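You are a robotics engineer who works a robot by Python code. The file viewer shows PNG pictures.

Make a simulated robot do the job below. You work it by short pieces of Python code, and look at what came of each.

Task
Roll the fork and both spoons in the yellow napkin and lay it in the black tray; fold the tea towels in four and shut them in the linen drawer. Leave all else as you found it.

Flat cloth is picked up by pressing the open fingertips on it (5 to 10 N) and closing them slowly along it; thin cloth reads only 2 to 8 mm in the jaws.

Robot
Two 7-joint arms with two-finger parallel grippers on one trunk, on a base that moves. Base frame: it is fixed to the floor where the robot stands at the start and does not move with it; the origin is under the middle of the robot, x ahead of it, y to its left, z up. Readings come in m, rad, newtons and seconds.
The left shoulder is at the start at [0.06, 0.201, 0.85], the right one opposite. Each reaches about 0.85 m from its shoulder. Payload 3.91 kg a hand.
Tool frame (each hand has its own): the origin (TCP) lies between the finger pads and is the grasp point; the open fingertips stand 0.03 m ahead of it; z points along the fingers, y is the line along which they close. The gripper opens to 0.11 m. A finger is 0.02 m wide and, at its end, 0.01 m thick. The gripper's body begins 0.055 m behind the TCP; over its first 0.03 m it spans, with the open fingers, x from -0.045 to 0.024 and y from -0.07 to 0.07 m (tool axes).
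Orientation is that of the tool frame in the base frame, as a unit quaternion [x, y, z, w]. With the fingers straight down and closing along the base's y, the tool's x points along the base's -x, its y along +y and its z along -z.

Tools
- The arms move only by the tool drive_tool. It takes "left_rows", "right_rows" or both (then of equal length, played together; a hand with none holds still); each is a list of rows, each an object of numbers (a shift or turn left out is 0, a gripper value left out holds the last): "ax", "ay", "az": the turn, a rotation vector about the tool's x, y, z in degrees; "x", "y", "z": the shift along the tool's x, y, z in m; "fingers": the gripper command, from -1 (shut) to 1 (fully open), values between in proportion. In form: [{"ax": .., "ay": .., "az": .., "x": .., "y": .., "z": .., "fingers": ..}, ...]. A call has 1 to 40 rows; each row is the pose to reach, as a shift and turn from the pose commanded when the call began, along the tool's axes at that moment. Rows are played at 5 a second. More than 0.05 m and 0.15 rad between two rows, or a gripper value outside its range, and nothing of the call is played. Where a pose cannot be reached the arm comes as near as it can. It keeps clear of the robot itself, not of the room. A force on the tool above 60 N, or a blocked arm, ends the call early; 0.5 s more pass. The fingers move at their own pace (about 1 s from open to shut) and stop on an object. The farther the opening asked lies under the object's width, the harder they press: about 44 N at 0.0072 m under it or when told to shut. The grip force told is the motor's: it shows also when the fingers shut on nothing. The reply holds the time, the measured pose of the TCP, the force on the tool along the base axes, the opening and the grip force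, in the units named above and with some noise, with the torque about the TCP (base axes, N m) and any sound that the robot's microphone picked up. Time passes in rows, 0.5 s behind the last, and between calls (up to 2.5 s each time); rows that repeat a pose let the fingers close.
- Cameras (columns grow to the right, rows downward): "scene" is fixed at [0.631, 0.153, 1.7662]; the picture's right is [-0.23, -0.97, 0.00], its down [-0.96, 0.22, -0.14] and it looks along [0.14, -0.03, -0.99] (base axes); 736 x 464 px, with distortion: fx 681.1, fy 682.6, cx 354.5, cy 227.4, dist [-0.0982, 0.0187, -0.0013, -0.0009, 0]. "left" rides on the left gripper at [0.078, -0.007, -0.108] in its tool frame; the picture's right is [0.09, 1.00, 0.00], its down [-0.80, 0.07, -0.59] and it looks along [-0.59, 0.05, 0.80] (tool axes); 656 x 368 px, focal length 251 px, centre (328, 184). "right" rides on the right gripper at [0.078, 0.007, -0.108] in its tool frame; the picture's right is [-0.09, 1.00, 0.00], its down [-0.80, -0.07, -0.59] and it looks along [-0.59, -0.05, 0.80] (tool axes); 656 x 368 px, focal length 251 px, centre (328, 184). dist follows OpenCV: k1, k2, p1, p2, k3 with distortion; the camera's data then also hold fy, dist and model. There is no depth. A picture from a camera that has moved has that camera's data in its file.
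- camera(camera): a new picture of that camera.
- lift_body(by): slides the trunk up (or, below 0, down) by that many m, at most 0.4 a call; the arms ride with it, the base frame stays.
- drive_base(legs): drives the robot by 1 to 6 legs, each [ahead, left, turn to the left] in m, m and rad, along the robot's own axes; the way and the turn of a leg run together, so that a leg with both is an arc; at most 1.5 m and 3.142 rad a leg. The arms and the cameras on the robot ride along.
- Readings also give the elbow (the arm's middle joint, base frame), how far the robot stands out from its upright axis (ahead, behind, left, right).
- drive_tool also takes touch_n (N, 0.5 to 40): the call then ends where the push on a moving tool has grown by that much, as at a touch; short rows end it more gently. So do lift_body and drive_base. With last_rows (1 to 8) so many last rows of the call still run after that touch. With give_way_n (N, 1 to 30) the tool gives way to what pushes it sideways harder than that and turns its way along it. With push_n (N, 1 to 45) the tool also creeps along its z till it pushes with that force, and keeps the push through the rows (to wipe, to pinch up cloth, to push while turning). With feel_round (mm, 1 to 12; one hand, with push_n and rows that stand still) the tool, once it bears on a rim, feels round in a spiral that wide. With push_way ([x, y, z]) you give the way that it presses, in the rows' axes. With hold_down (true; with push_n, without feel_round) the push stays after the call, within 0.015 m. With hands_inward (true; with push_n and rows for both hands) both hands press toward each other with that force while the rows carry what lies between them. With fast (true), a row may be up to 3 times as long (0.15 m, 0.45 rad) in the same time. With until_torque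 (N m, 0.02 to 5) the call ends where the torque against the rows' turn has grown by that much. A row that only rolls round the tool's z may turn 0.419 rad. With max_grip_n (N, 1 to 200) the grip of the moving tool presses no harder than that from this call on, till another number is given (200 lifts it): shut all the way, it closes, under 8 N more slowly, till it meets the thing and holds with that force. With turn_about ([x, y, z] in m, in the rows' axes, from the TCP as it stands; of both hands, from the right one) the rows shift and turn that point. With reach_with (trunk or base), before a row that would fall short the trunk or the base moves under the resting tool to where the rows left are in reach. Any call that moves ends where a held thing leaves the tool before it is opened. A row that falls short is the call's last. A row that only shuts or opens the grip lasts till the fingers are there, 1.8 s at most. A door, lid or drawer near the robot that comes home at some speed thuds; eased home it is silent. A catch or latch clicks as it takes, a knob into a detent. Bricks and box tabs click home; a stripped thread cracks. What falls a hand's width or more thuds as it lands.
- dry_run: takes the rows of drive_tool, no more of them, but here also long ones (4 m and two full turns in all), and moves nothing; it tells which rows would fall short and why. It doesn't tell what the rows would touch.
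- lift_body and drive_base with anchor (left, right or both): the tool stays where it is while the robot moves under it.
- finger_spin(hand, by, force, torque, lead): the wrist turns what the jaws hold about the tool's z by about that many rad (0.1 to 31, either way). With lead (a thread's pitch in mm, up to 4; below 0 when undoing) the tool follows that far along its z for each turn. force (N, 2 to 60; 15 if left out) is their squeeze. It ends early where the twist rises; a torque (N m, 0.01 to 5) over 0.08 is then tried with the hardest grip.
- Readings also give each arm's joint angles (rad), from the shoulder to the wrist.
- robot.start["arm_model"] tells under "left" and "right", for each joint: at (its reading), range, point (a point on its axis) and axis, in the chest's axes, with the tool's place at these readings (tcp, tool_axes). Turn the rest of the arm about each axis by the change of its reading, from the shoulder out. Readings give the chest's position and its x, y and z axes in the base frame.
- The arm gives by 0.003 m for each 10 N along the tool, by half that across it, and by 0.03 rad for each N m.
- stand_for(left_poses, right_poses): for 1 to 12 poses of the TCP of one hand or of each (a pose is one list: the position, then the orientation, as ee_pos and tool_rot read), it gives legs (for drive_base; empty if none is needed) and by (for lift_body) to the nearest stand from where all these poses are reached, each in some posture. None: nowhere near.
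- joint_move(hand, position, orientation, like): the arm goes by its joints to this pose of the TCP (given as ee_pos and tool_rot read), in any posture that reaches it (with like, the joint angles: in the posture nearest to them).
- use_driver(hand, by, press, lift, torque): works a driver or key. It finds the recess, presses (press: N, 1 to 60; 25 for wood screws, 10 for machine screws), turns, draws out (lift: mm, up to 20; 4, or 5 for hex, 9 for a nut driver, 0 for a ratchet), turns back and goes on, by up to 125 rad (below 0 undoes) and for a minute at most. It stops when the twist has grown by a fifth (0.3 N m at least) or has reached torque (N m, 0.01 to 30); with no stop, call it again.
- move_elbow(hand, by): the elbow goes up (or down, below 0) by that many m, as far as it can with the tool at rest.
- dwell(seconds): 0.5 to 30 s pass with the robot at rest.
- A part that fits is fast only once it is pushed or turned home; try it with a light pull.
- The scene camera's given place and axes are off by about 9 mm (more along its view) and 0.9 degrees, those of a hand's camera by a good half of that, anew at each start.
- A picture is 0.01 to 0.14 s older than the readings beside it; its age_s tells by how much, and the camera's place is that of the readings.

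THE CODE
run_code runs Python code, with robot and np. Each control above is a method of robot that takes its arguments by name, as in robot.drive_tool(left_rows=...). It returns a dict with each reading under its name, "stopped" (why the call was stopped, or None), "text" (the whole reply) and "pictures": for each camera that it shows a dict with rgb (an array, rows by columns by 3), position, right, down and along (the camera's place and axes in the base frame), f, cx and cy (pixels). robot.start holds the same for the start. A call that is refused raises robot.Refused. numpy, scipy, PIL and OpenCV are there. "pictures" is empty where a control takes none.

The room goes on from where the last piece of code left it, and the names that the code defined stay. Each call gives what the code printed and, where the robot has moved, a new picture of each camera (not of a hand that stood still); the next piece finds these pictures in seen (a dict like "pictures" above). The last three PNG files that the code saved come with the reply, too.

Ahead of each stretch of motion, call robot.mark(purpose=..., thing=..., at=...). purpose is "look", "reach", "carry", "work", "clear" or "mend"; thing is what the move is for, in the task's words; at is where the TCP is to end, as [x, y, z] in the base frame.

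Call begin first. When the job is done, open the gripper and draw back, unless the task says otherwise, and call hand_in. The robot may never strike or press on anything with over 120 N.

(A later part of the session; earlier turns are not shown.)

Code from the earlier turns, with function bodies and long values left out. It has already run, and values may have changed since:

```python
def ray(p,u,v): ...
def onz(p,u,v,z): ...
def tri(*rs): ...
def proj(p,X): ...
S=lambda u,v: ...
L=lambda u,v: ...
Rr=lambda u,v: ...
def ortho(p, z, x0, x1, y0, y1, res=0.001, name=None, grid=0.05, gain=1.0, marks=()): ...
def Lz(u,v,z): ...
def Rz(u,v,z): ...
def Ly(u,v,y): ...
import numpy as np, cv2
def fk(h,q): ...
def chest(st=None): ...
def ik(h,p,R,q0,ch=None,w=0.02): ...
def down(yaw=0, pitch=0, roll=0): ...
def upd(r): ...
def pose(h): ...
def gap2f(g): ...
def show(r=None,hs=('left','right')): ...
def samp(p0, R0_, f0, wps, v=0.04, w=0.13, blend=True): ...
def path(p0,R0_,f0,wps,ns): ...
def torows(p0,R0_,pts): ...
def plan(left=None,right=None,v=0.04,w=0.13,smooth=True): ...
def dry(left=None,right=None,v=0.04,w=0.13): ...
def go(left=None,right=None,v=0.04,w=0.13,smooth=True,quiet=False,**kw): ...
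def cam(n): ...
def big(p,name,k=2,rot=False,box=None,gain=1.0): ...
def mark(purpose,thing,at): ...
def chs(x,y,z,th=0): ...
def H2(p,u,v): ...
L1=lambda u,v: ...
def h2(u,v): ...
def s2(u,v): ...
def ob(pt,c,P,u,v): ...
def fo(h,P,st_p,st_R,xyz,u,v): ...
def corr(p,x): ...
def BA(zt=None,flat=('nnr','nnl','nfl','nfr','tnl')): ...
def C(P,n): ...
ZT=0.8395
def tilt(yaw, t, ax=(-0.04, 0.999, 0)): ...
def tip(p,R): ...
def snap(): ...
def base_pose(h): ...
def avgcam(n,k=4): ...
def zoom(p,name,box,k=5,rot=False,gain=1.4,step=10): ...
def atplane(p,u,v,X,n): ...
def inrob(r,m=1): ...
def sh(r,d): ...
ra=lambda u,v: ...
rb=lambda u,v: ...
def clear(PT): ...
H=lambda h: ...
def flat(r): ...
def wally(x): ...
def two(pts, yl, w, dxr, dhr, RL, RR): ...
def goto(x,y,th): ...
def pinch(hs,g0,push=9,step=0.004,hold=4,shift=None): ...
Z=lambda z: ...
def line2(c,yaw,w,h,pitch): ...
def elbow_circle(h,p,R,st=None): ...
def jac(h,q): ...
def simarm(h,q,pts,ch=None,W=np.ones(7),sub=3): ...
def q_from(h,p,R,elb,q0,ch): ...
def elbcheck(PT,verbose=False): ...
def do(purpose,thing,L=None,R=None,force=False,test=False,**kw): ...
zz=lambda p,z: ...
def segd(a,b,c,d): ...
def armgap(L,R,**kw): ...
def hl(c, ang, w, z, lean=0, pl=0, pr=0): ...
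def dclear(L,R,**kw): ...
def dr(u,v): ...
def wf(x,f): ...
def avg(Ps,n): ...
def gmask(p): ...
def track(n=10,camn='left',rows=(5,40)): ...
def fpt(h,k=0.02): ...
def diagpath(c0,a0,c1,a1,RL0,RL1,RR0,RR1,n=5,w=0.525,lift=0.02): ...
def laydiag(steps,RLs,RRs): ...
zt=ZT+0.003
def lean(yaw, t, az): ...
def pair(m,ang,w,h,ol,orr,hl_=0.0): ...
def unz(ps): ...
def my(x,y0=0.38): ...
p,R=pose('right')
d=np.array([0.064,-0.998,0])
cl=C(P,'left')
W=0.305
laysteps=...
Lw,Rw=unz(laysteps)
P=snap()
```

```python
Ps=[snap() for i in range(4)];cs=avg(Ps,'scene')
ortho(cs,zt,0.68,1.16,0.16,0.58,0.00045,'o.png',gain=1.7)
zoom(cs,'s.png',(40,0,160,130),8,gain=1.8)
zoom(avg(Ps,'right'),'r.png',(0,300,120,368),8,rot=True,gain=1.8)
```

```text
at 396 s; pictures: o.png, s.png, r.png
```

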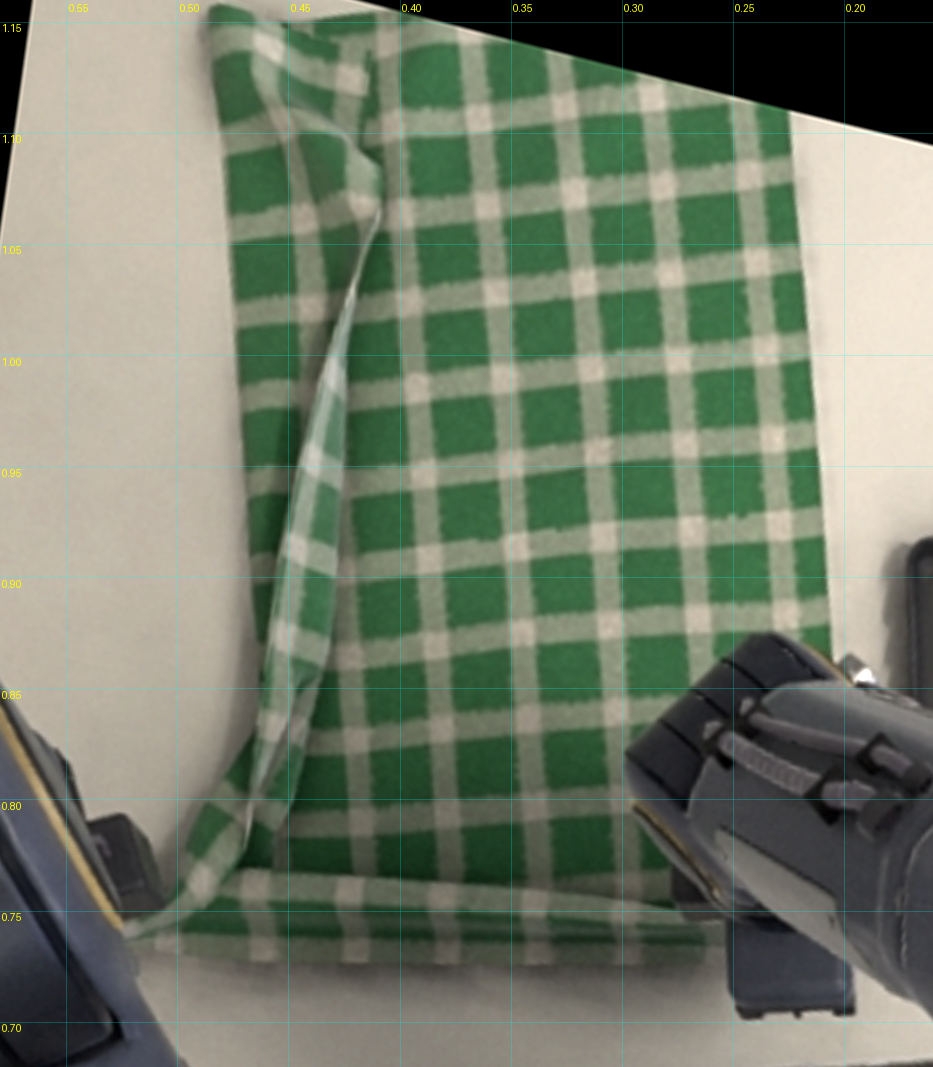

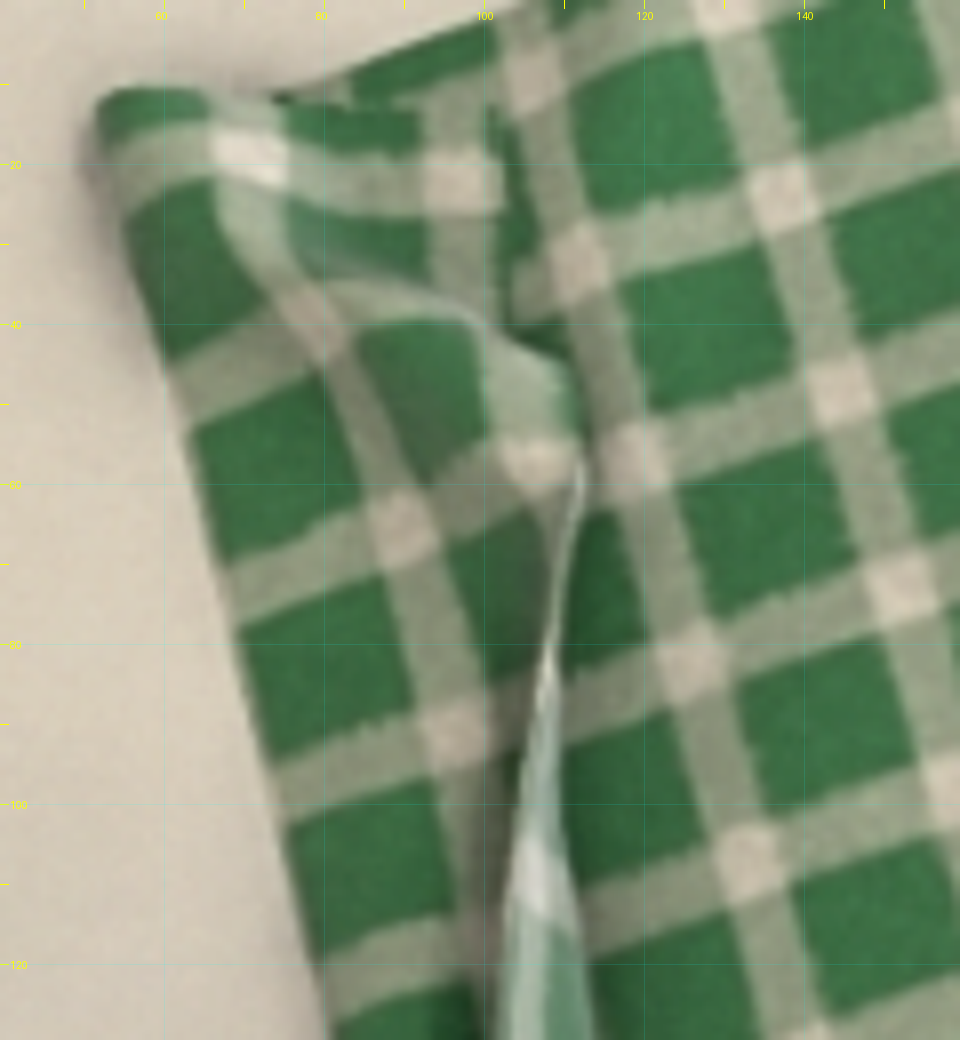

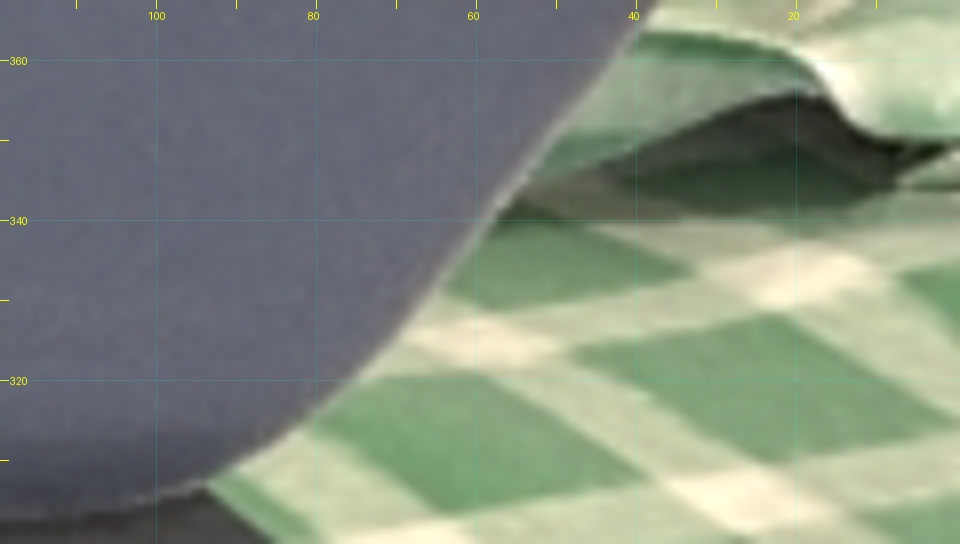

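```python
RLa=lean(-72,10,140);RRa=lean(92,-4,4)
pL=np.array([0.708,0.522,ZT+0.024])-RLa[:,2]*0.015;pR=np.array([0.735,0.2146,ZT+0.010])-RRa[:,2]*0.025
g=gap2f(0.04)
Lw=[(pL,RLa,-1,2),(pL,RLa,g,2)];Rw=[(pR,RRa,-1,2),(pR,RRa,g,2)]
r=do('work','green tea towel',L=Lw,R=Rw,v=0.02)
RS=lean(-86,25,80);RC=down(94.3)
Lw=[(pL+np.array([0.0,0.004,0.05]),RLa,g),([0.88,0.44,0.975],lean(-80,15,90),gap2f(0.01)),(tip([1.095,0.375,ZT+0.06],RS),RS,-1)]
Rw=[(pR+Z(0.05),RRa,g),([0.85,0.222,0.935],RC,gap2f(0.05)),([0.93,0.23,0.925],RC,gap2f(0.05))]
print(armgap(Lw,Rw))
do('reach','green tea towel',L=Lw,R=Rw,test=True)
```

```text
4 rows, clearance {'left': (0.03, 0.078), 'right': (0.372, 0.083)} {'left': (0.195, 0.467, [-0.16, 0.78, -0.85, 2.05, 0.22, 0.4, -1.99]), 'right': (0.475, 0.454, [-0.91, 1.1, -0.26, 1.8, 0.05, 0.55, -0.81])}
stopped: None | t 397.2
   left joints allow a turn about the tool's z of: [2.094, -3.316] / right joints allow a turn about the tool's z of: [4.538, -3.142] / stops so far: 1
left p [0.7097, 0.5198, 0.8789] z [-0.13  0.11 -0.98] y [ 0.94  0.32 -0.09] F [-0.3, -0.5, -0.7] gap 0.0398 g 0.1 elb [0.683, 0.383, 1.368]
right p [0.7362, 0.2145, 0.8746] z [-0.07 -0.   -1.  ] y [-1.   -0.04  0.07] F [0.2, 0.1, -0.3] gap 0.0398 g 0.0 elb [0.655, 0.099, 1.354]
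[0.263 0.257 0.24  0.219 0.199 0.179 0.159 0.138 0.117 0.098 0.078 0.059
 0.041]
left
[[ 0.67  0.38  1.38 -0.23  0.72 -0.92  2.06  0.18  0.47 -1.97]
 [ 0.65  0.35  1.4  -0.39  0.7  -0.99  2.01  0.14  0.57 -1.88]
 [ 0.66  0.3   1.39 -0.53  0.79 -0.99  1.87  0.15  0.66 -1.77]
 [ 0.68  0.27  1.38 -0.59  0.9  -0.98  1.68  0.15  0.74 -1.69]
 [ 0.71  0.25  1.33 -0.56  1.08 -0.94  1.42  0.17  0.84 -1.61]
 [ 0.75  0.24  1.28 -0.48  1.26 -0.92  1.07  0.17  0.98 -1.54]
 [ 0.78  0.25  1.19 -0.33  1.48 -0.93  0.55  0.15  1.22 -1.45]]
right
[[ 0.65  0.09  1.37 -0.92  1.04 -0.26  1.81  0.04  0.6  -0.81]
 [ 0.64  0.08  1.38 -0.91  0.99 -0.28  1.76  0.02  0.69 -0.83]
 [ 0.66  0.08  1.37 -0.86  1.02 -0.3   1.63 -0.01  0.75 -0.88]
 [ 0.68  0.08  1.35 -0.8   1.06 -0.3   1.49 -0.03  0.81 -0.94]
 [ 0.69  0.08  1.34 -0.75  1.11 -0.3   1.39 -0.03  0.86 -0.97]
 [ 0.71  0.08  1.32 -0.71  1.16 -0.3   1.28 -0.03  0.91 -1.  ]
 [ 0.72  0.08  1.31 -0.67  1.22 -0.29  1.15 -0.03  0.97 -1.02]]
NOT RUN 13 rows: every row is in reach {'left': (0.028, 0.104), 'right': (0.369, 0.108)} {'left': (0.201, 0.294, [-0.33, 1.48, -0.93, 0.55, 0.15, 1.22, -1.45]), 'right': (0.487, 0.406, [-0.67, 1.22, -0.29, 1.15, -0.03, 0.97, -1.02])}
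at 397 s; pictures: scene, right, left
```

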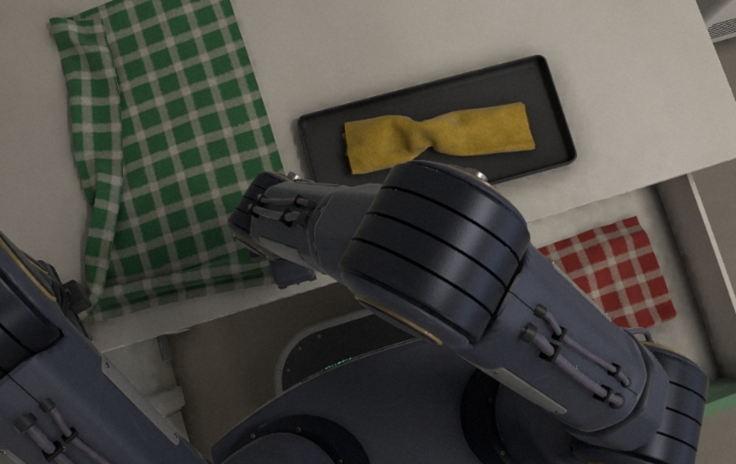

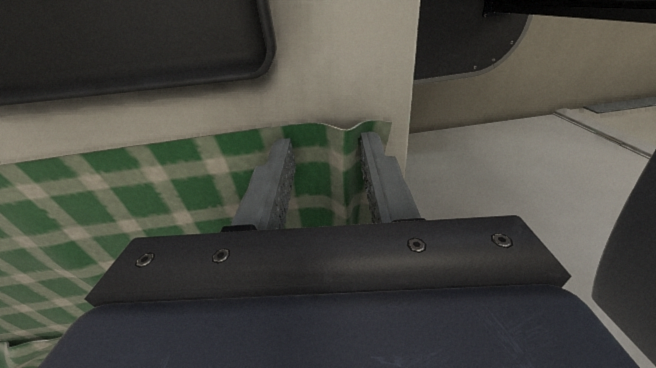

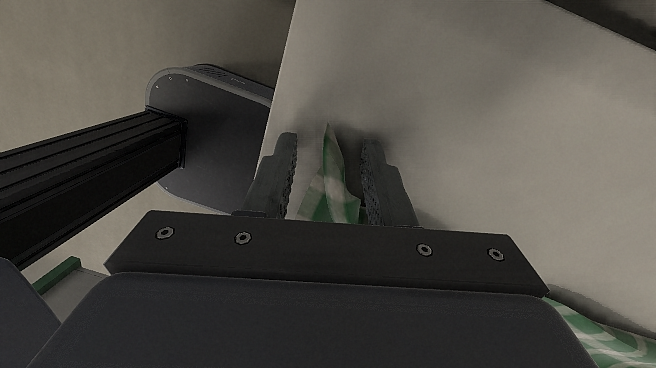

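```python
Ps=[snap() for i in range(4)];cs=avg(Ps,'scene')
ortho(cs,zt+0.005,0.66,1.17,0.33,0.60,0.0004,'o.png',gain=1.8)
zoom(avg(Ps,'right'),'r.png',(0,300,120,368),8,rot=True,gain=1.8)
zoom(avg(Ps,'left'),'l.png',(536,280,656,368),8,rot=True,gain=2.2)
```

```text
at 397 s; pictures: o.png, r.png, l.png
```

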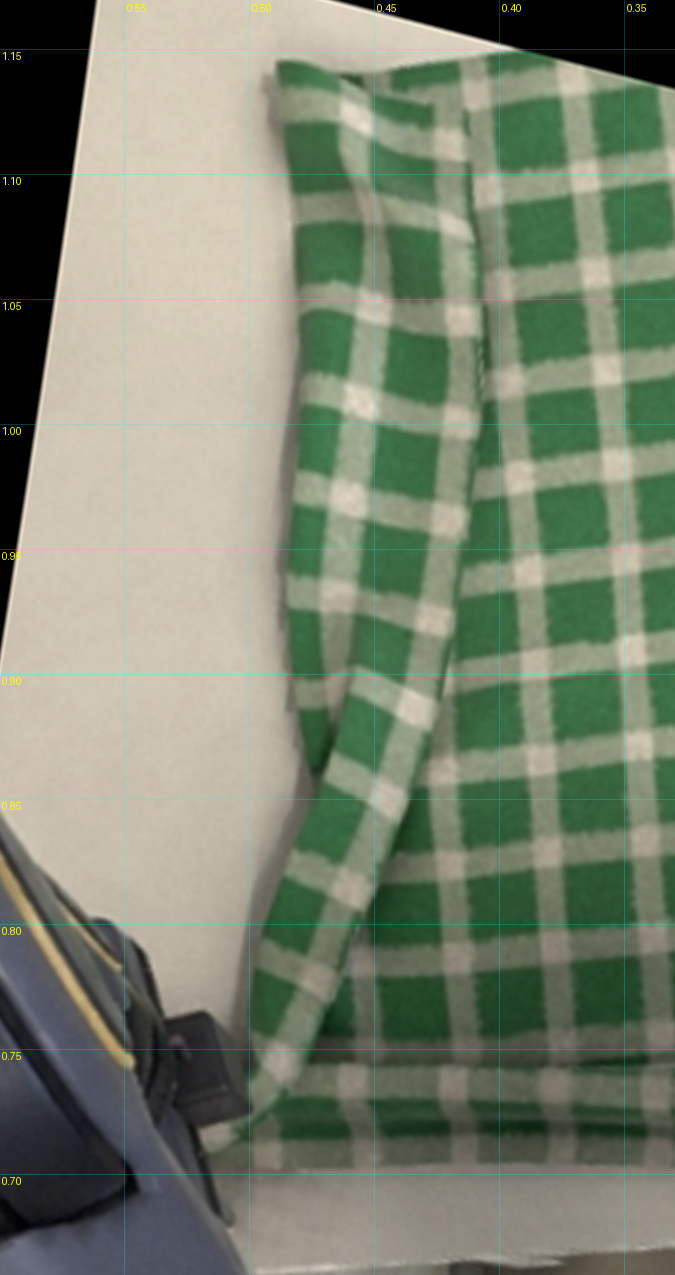

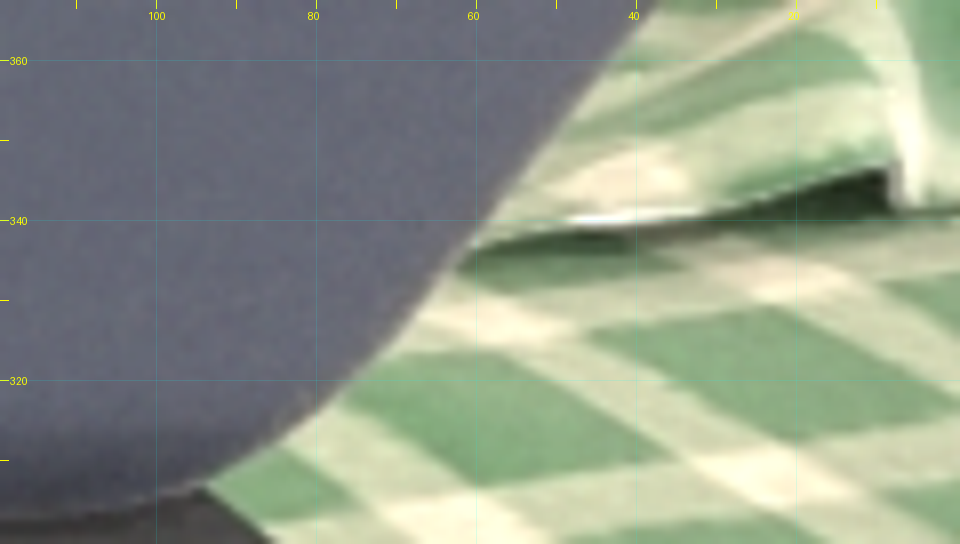

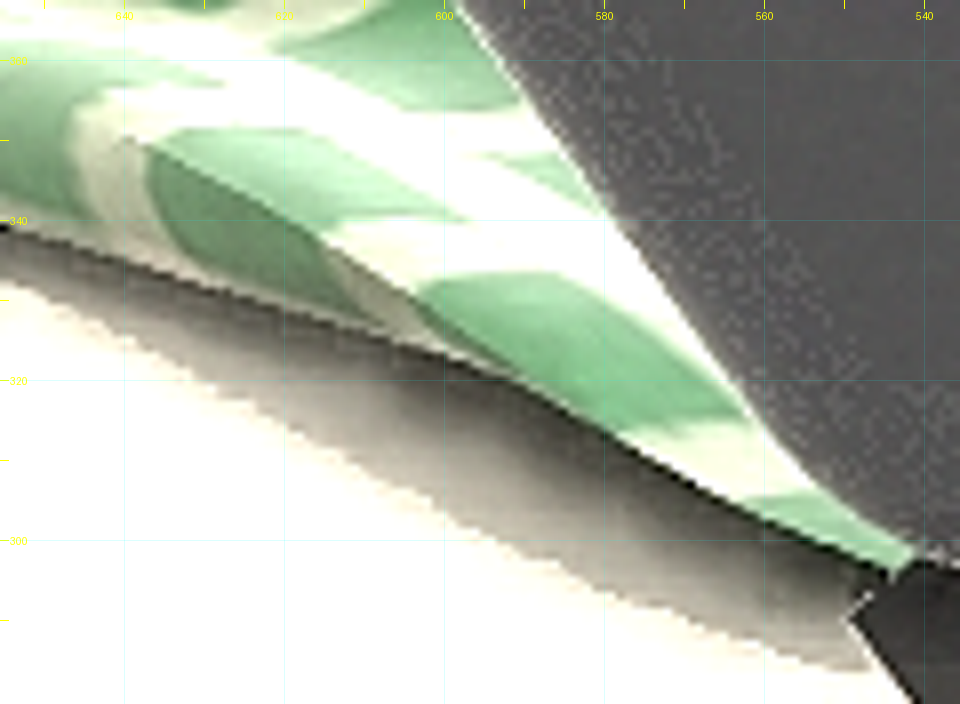

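```python
pL,RLa=pose('left');RS=down(-88)
Lw=[(pL+np.array([0.0,0.004,0.055]),RLa,gap2f(0.04)),([0.87,0.46,0.955],lean(-82,4,140),gap2f(0.08)),([1.02,0.392,H(0.045)],RS,1.)]
pr,Rr=pose('right')
print(armgap(Lw,[(pr,Rr,gap2f(0.04))]))
r=do('mend','green tea towel',L=Lw)
Ps=[snap() for i in range(3)];cl=avg(Ps,'left')
big(cl,'l.png',2,rot=True,gain=1.6);ortho(cl,zt+0.003,0.88,1.17,0.33,0.60,0.0004,'o.png',gain=1.8)
```

```text
[0.266 0.262 0.257 0.249 0.241 0.234 0.227 0.217 0.207 0.197 0.188 0.178]
12 rows, clearance {'left': (0.028, 0.106)} {'left': (0.202, 0.374, [-0.23, 1.18, -0.67, 1.0, 0.3, 1.05, -1.81])}
stopped: None | t 400.1
   left joints allow a turn about the tool's z of: [1.571, -2.793] / stops so far: 1
left p [1.0195, 0.3908, 0.9139] z [-0.  0. -1.] y [1.   0.03 0.  ] F [-0.4, -0.5, -0.8] gap 0.1098 g 0.0 elb [0.757, 0.314, 1.276]
at 400 s; pictures: scene, left, l.png, o.png
```

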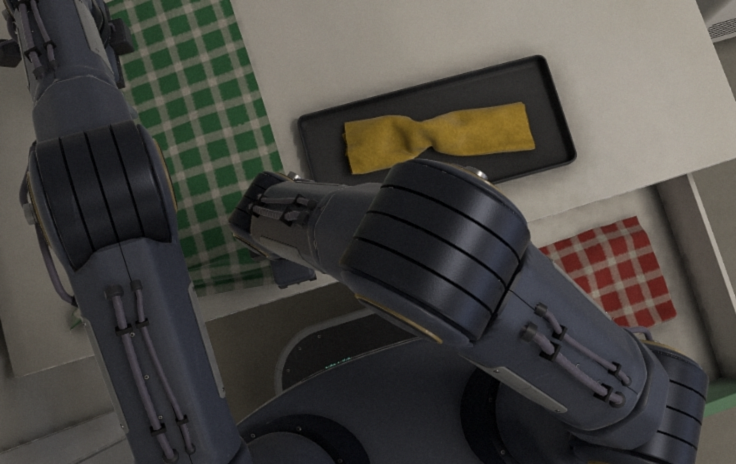

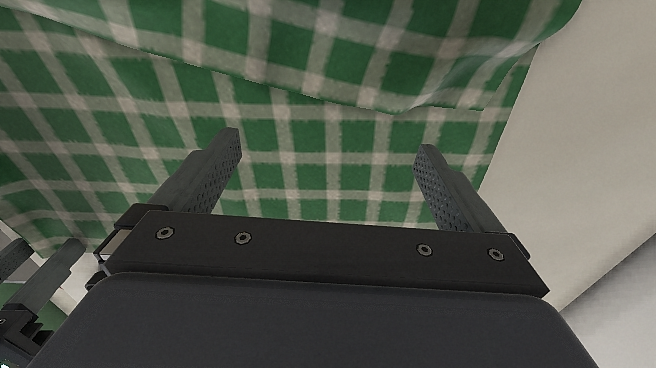

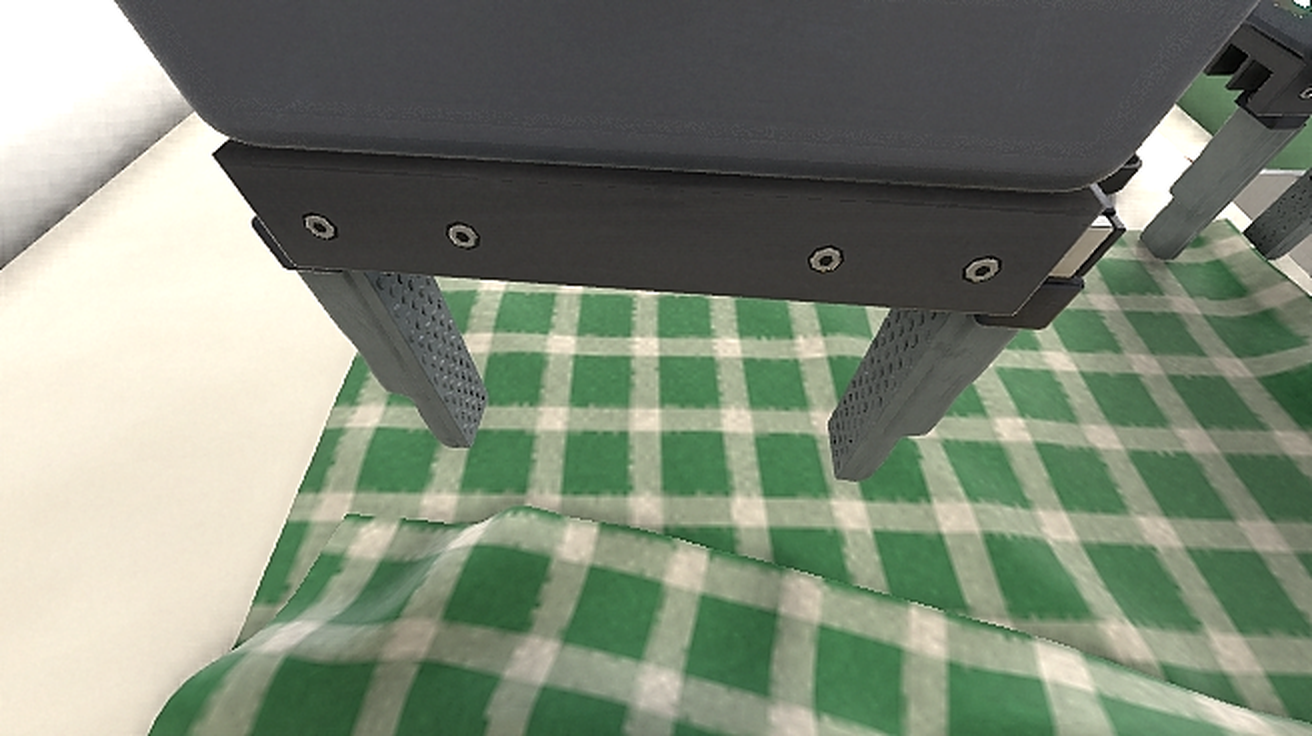

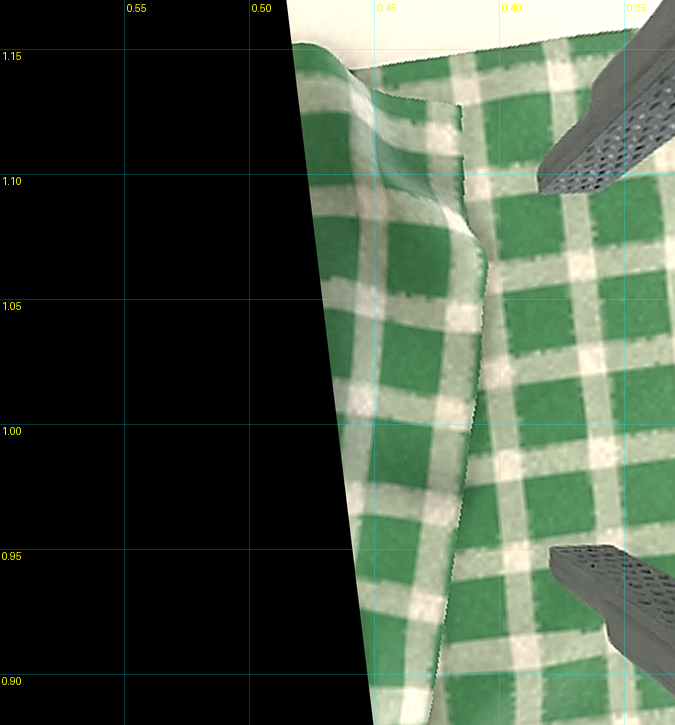

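```python
Lw=[([1.003,0.388,H(0.012)],RS,1.),([1.003,0.394,H(0.005)],RS,1.),([1.004,0.43,H(0.005)],RS,1.),([1.006,0.475,H(0.008)],RS,1.)]
r=do('mend','green tea towel',L=Lw,v=0.015)
P=snap();big(P['left'],'l.png',2,rot=True,gain=1.5);big(P['right'],'r.png',2,rot=True,gain=1.4)
```

```text
11 rows, clearance {'left': (0.078, 0.088)} {'left': (0.217, 0.351, [-0.06, 1.2, -0.66, 0.97, 0.32, 1.0, -1.96])}
stopped: None | t 402.6
   left joints allow a turn about the tool's z of: [1.396, -5.236] / stops so far: 1
left p [1.0067, 0.4757, 0.8775] z [ 0.  0. -1.] y [1.   0.03 0.  ] F [-0.1, -0.6, -0.5] gap 0.1098 g 0.1 elb [0.764, 0.365, 1.252]
at 403 s; pictures: scene, left, l.png, r.png
```

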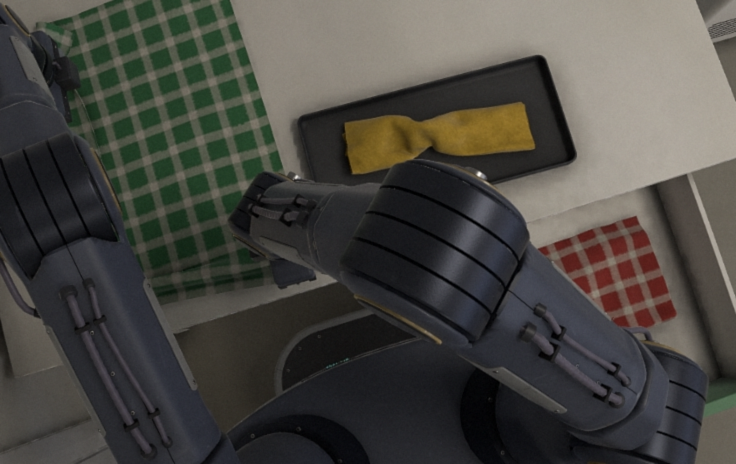

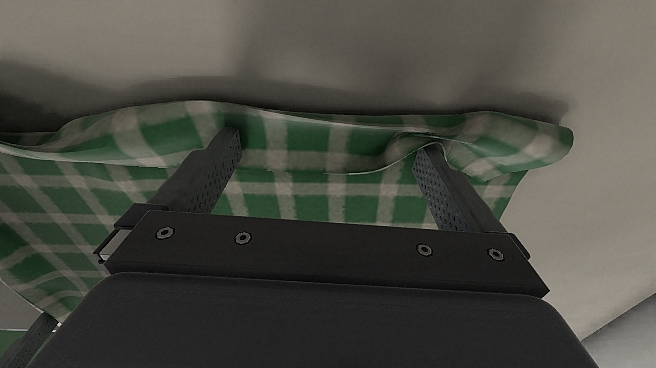

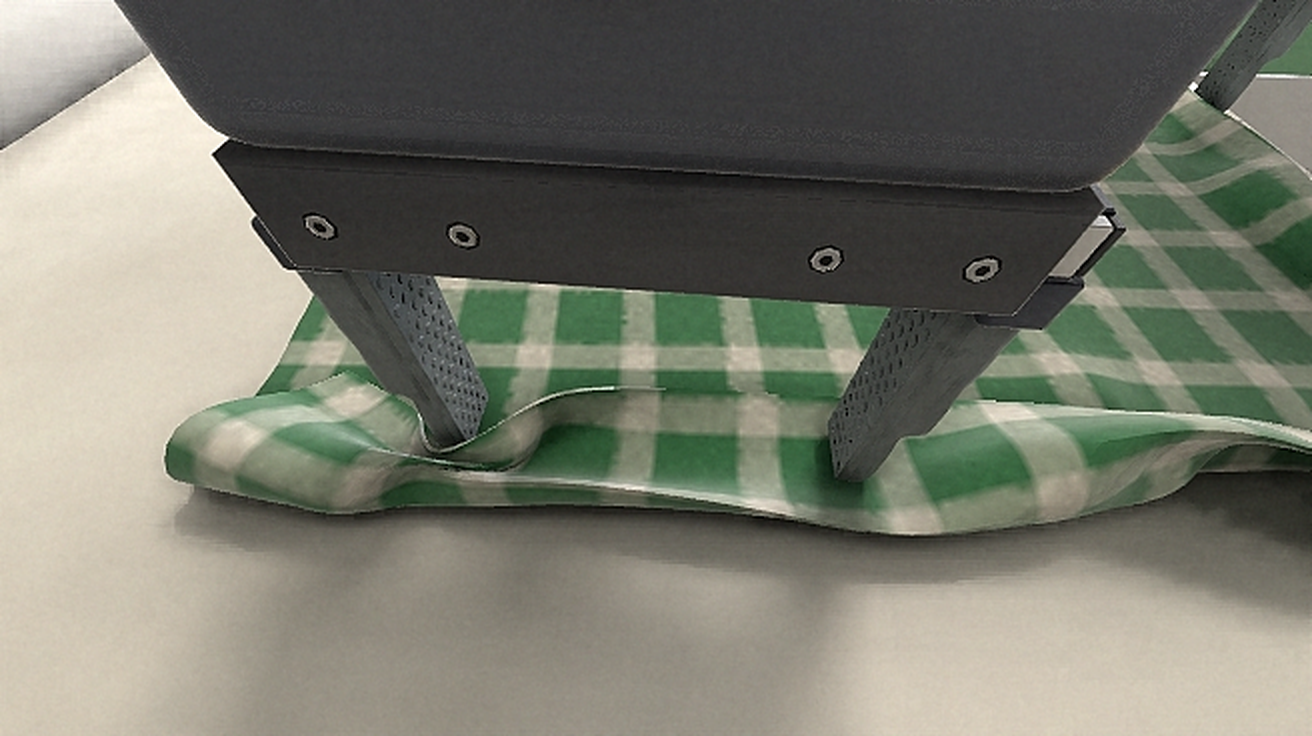

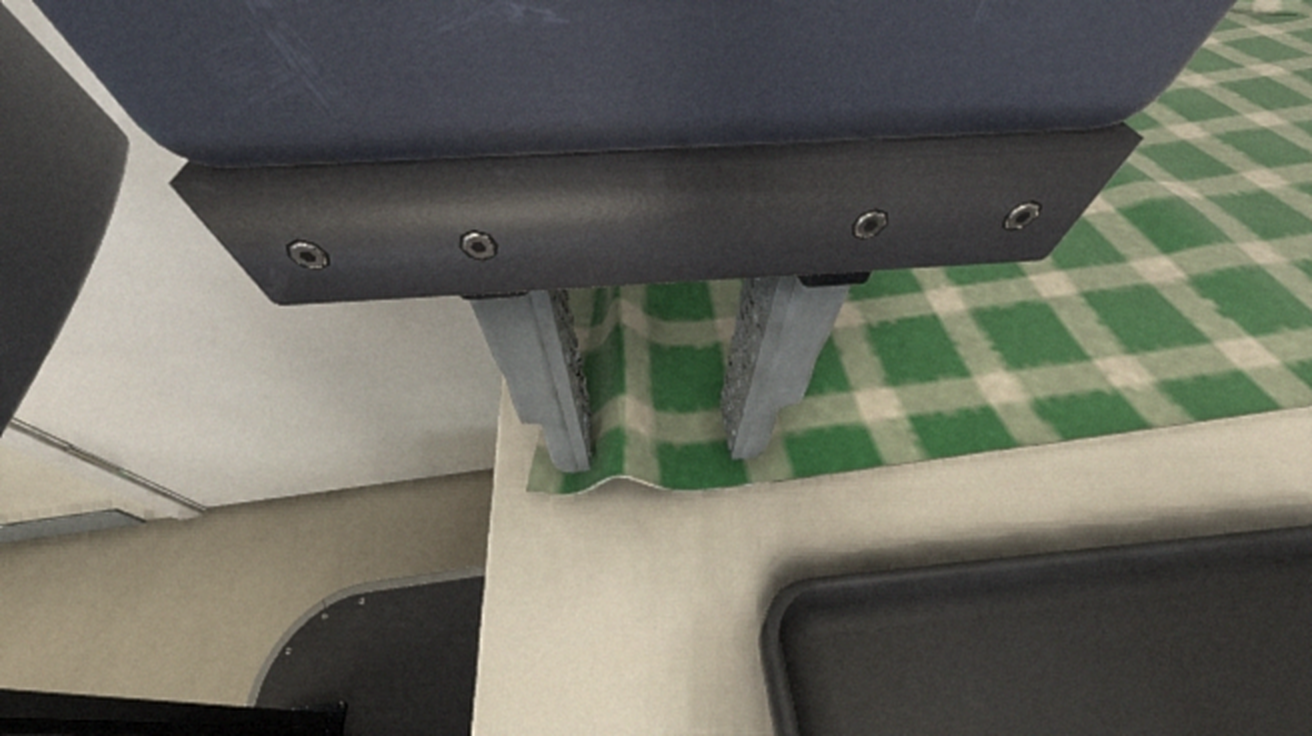

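```python
RS2=lean(-86,10,92)
Lw=[(tip([1.009,0.52,ZT+0.009],lean(-87,5,92)),lean(-87,5,92),1.),(tip([1.012,0.562,ZT+0.010],RS2),RS2,1.)]
r=do('mend','green tea towel',L=Lw,v=0.015)
P=snap();big(P['left'],'l.png',2,rot=True,gain=1.5);big(P['scene'],'s.png',3,box=(0,0,300,350),gain=1.4)
```

```text
6 rows, clearance {'left': (0.016, 0.083)} {'left': (0.201, 0.324, [0.02, 1.26, -0.76, 0.82, 0.25, 1.02, -1.93])}
stopped: None | t 404.9
   left joints allow a turn about the tool's z of: [1.222, -5.236] / stops so far: 1
left p [1.0119, 0.5557, 0.8789] z [-0.    0.17 -0.98] y [1.   0.06 0.01] F [-0.4, -0.4, -0.6] gap 0.1098 g 0.0 elb [0.77, 0.384, 1.228]
at 405 s; pictures: scene, left, l.png, s.png
```

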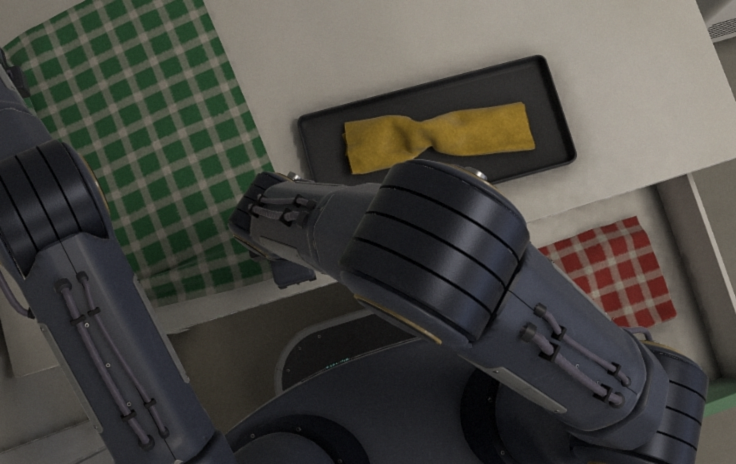

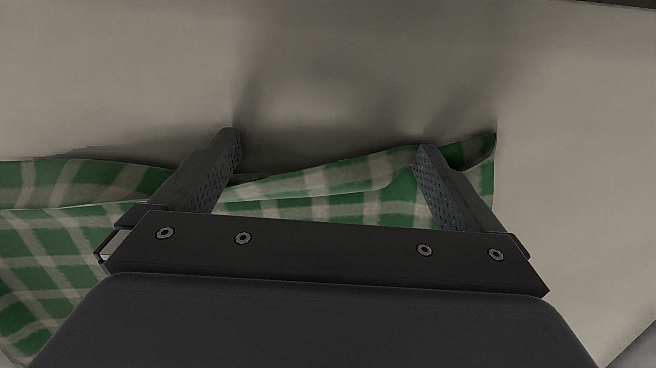

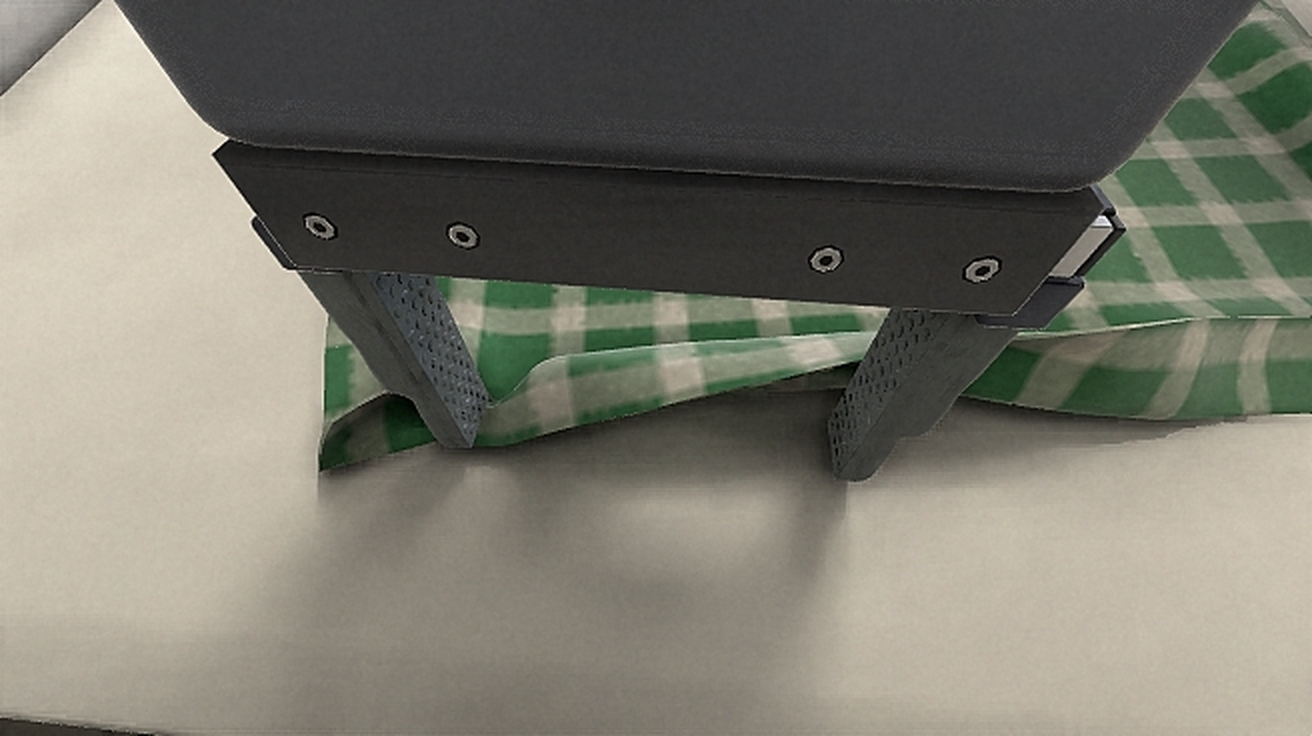

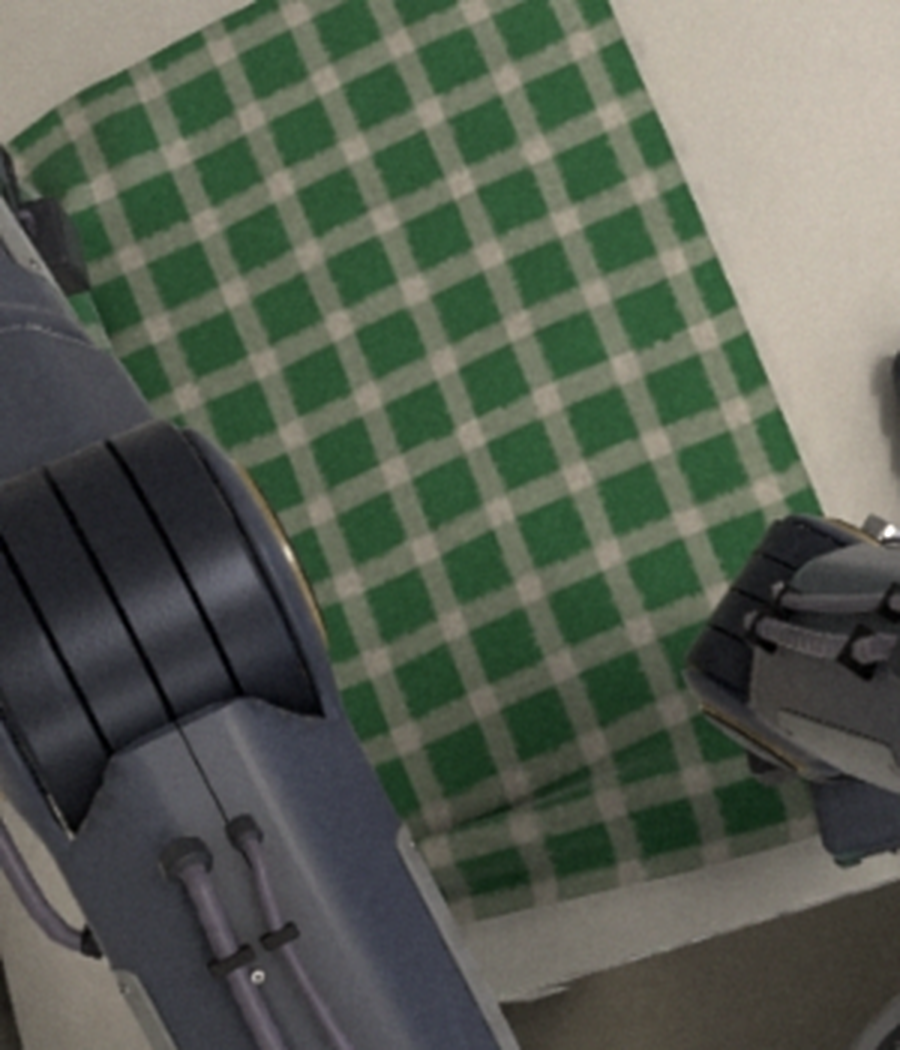

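```python
Ps=[snap() for i in range(4)];cs=avg(Ps,'scene');cl=avg(Ps,'left')
ortho(cs,zt,0.66,1.18,0.16,0.60,0.0005,'o.png',gain=1.7)
ortho(cl,zt,0.76,1.18,0.38,0.62,0.0004,'o2.png',gain=2.0)
zoom(cl,'l.png',(0,120,330,260),4,rot=True,gain=2.0)
print(cl['position'])
```

```text
[1.0018 0.6124 0.9991]
at 405 s; pictures: o.png, o2.png, l.png
```

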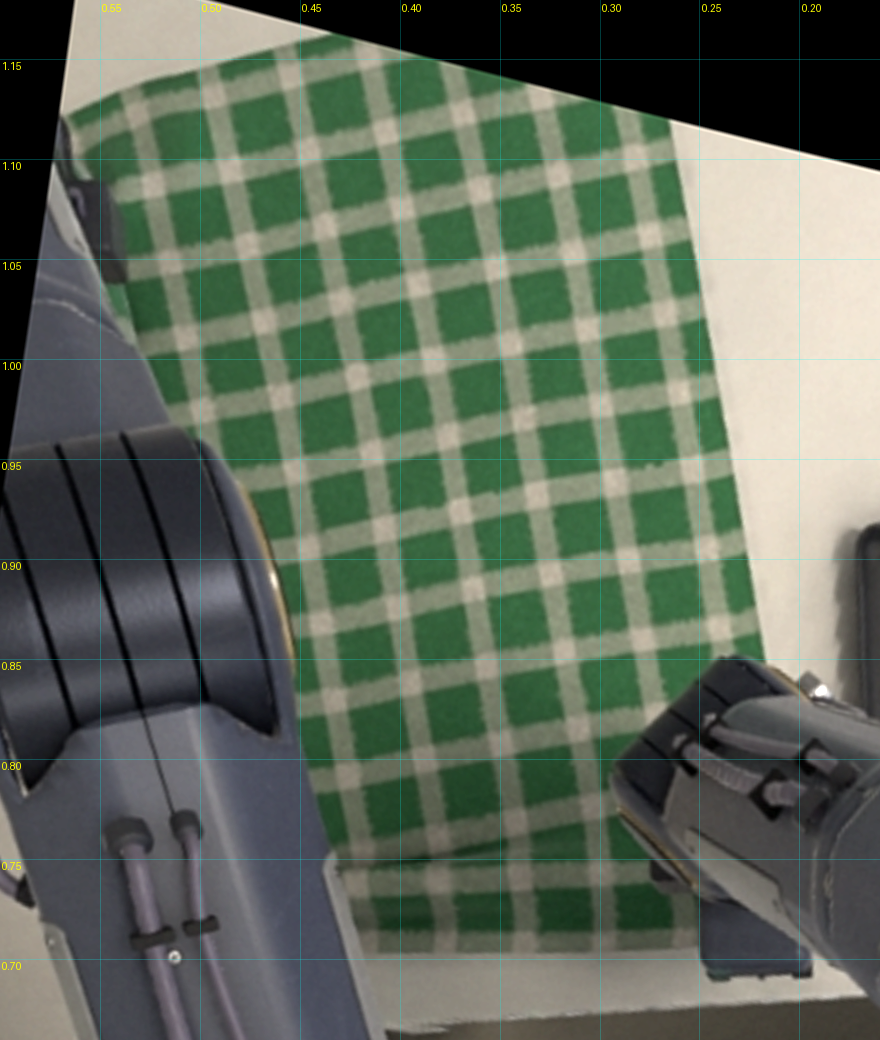

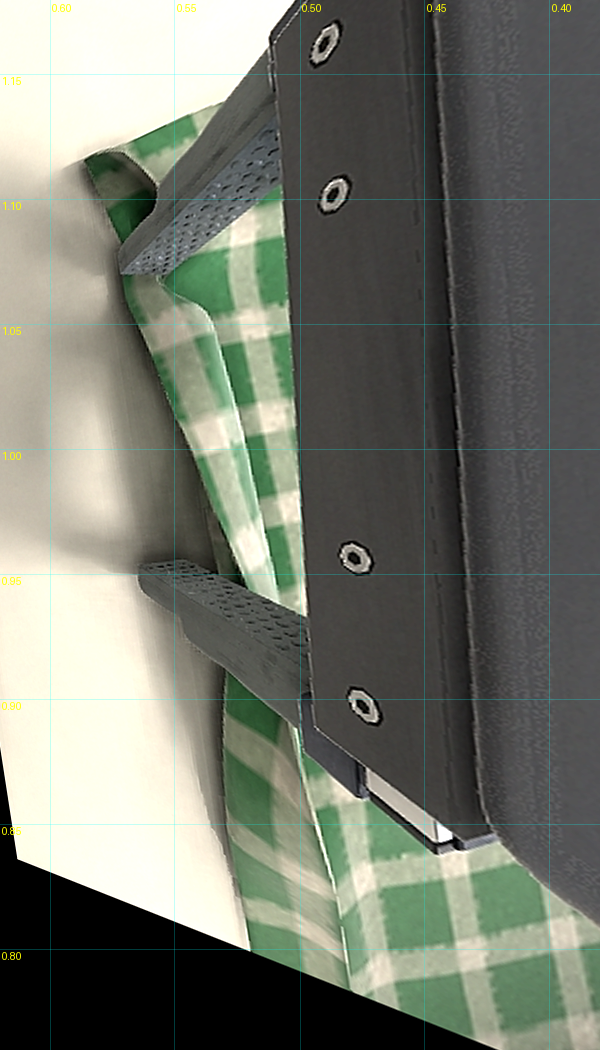

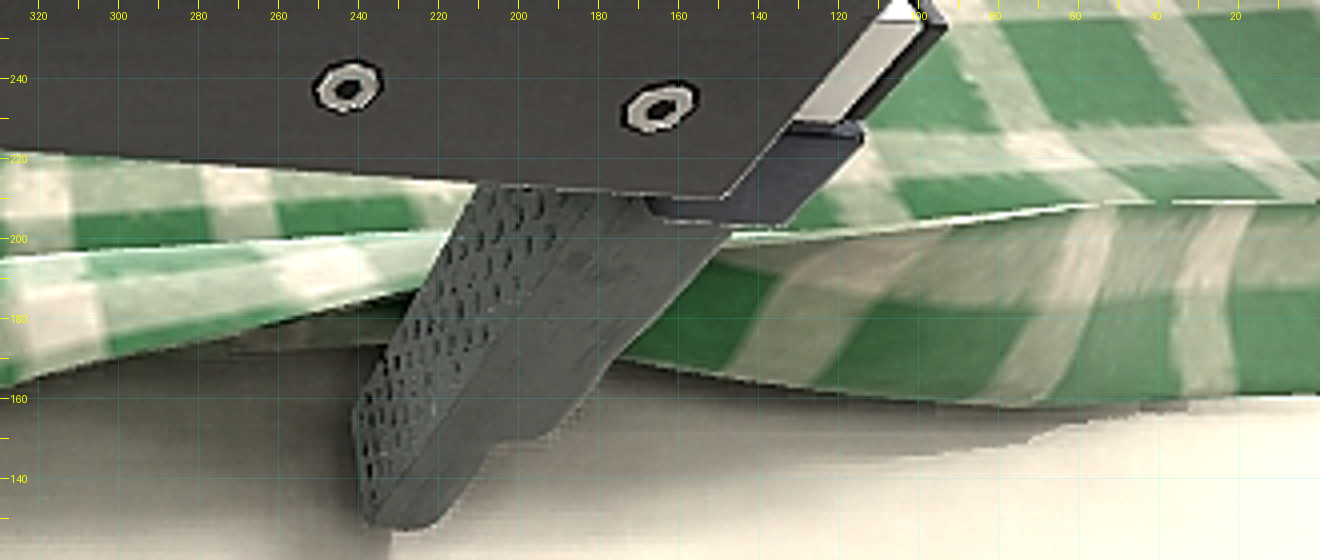

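```python
p,R=pose('left');pr,Rr=pose('right');g=gap2f(0.05)
RLc=lean(-80,6,100);RRc=down(100)
Lw=[(p+np.array([0,0.004,0.025]),R,1.),(p+np.array([-0.02,0.0,0.06]),R,0.6),(tip([0.897,0.525,ZT+0.065],RLc),RLc,g)]
Rw=[(pr+Z(0.025),Rr,g),(pr+np.array([0.05,0.008,0.05]),down(95),g),([0.946,0.251,H(0.04)],RRc,g)]
print(armgap(Lw,Rw))
r=do('reach','green tea towel',L=Lw,R=Rw)
Ps=[snap() for i in range(3)];cs=avg(Ps,'scene');cl=avg(Ps,'left');cr=avg(Ps,'right')
big(cl,'l.png',2,rot=True,gain=1.6)
ortho(cl,zt,0.66,1.18,0.36,0.62,0.0005,'o.png',gain=1.9);ortho(cr,zt,0.68,1.22,0.16,0.42,0.0005,'o2.png',gain=1.6)
```

```text
[0.214 0.211 0.209 0.214 0.223 0.232 0.237 0.246]
8 rows, clearance {'left': (0.014, 0.106), 'right': (0.349, 0.105)} {'left': (0.199, 0.342, [-0.19, 0.9, -0.8, 1.47, 0.22, 0.81, -1.93]), 'right': (0.486, 0.377, [-0.64, 1.31, -0.26, 1.0, -0.05, 1.02, -1.1])}
stopped: None | t 407.4
   left joints allow a turn about the tool's z of: [1.745, -3.491] / right joints allow a turn about the tool's z of: [4.538, -2.269] / stops so far: 1
left p [0.8971, 0.5219, 0.9345] z [-0.02  0.1  -0.99] y [ 0.98  0.18 -0.  ] F [-0.2, -0.2, -0.6] gap 0.0503 g 0.0 elb [0.71, 0.357, 1.345]
right p [0.946, 0.251, 0.9103] z [ 0. -0. -1.] y [-0.98 -0.18  0.  ] F [0.3, -0.2, 0.0] gap 0.0498 g 0.1 elb [0.731, 0.088, 1.279]
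at 407 s; pictures: scene, right, left, l.png, o.png, o2.png
```

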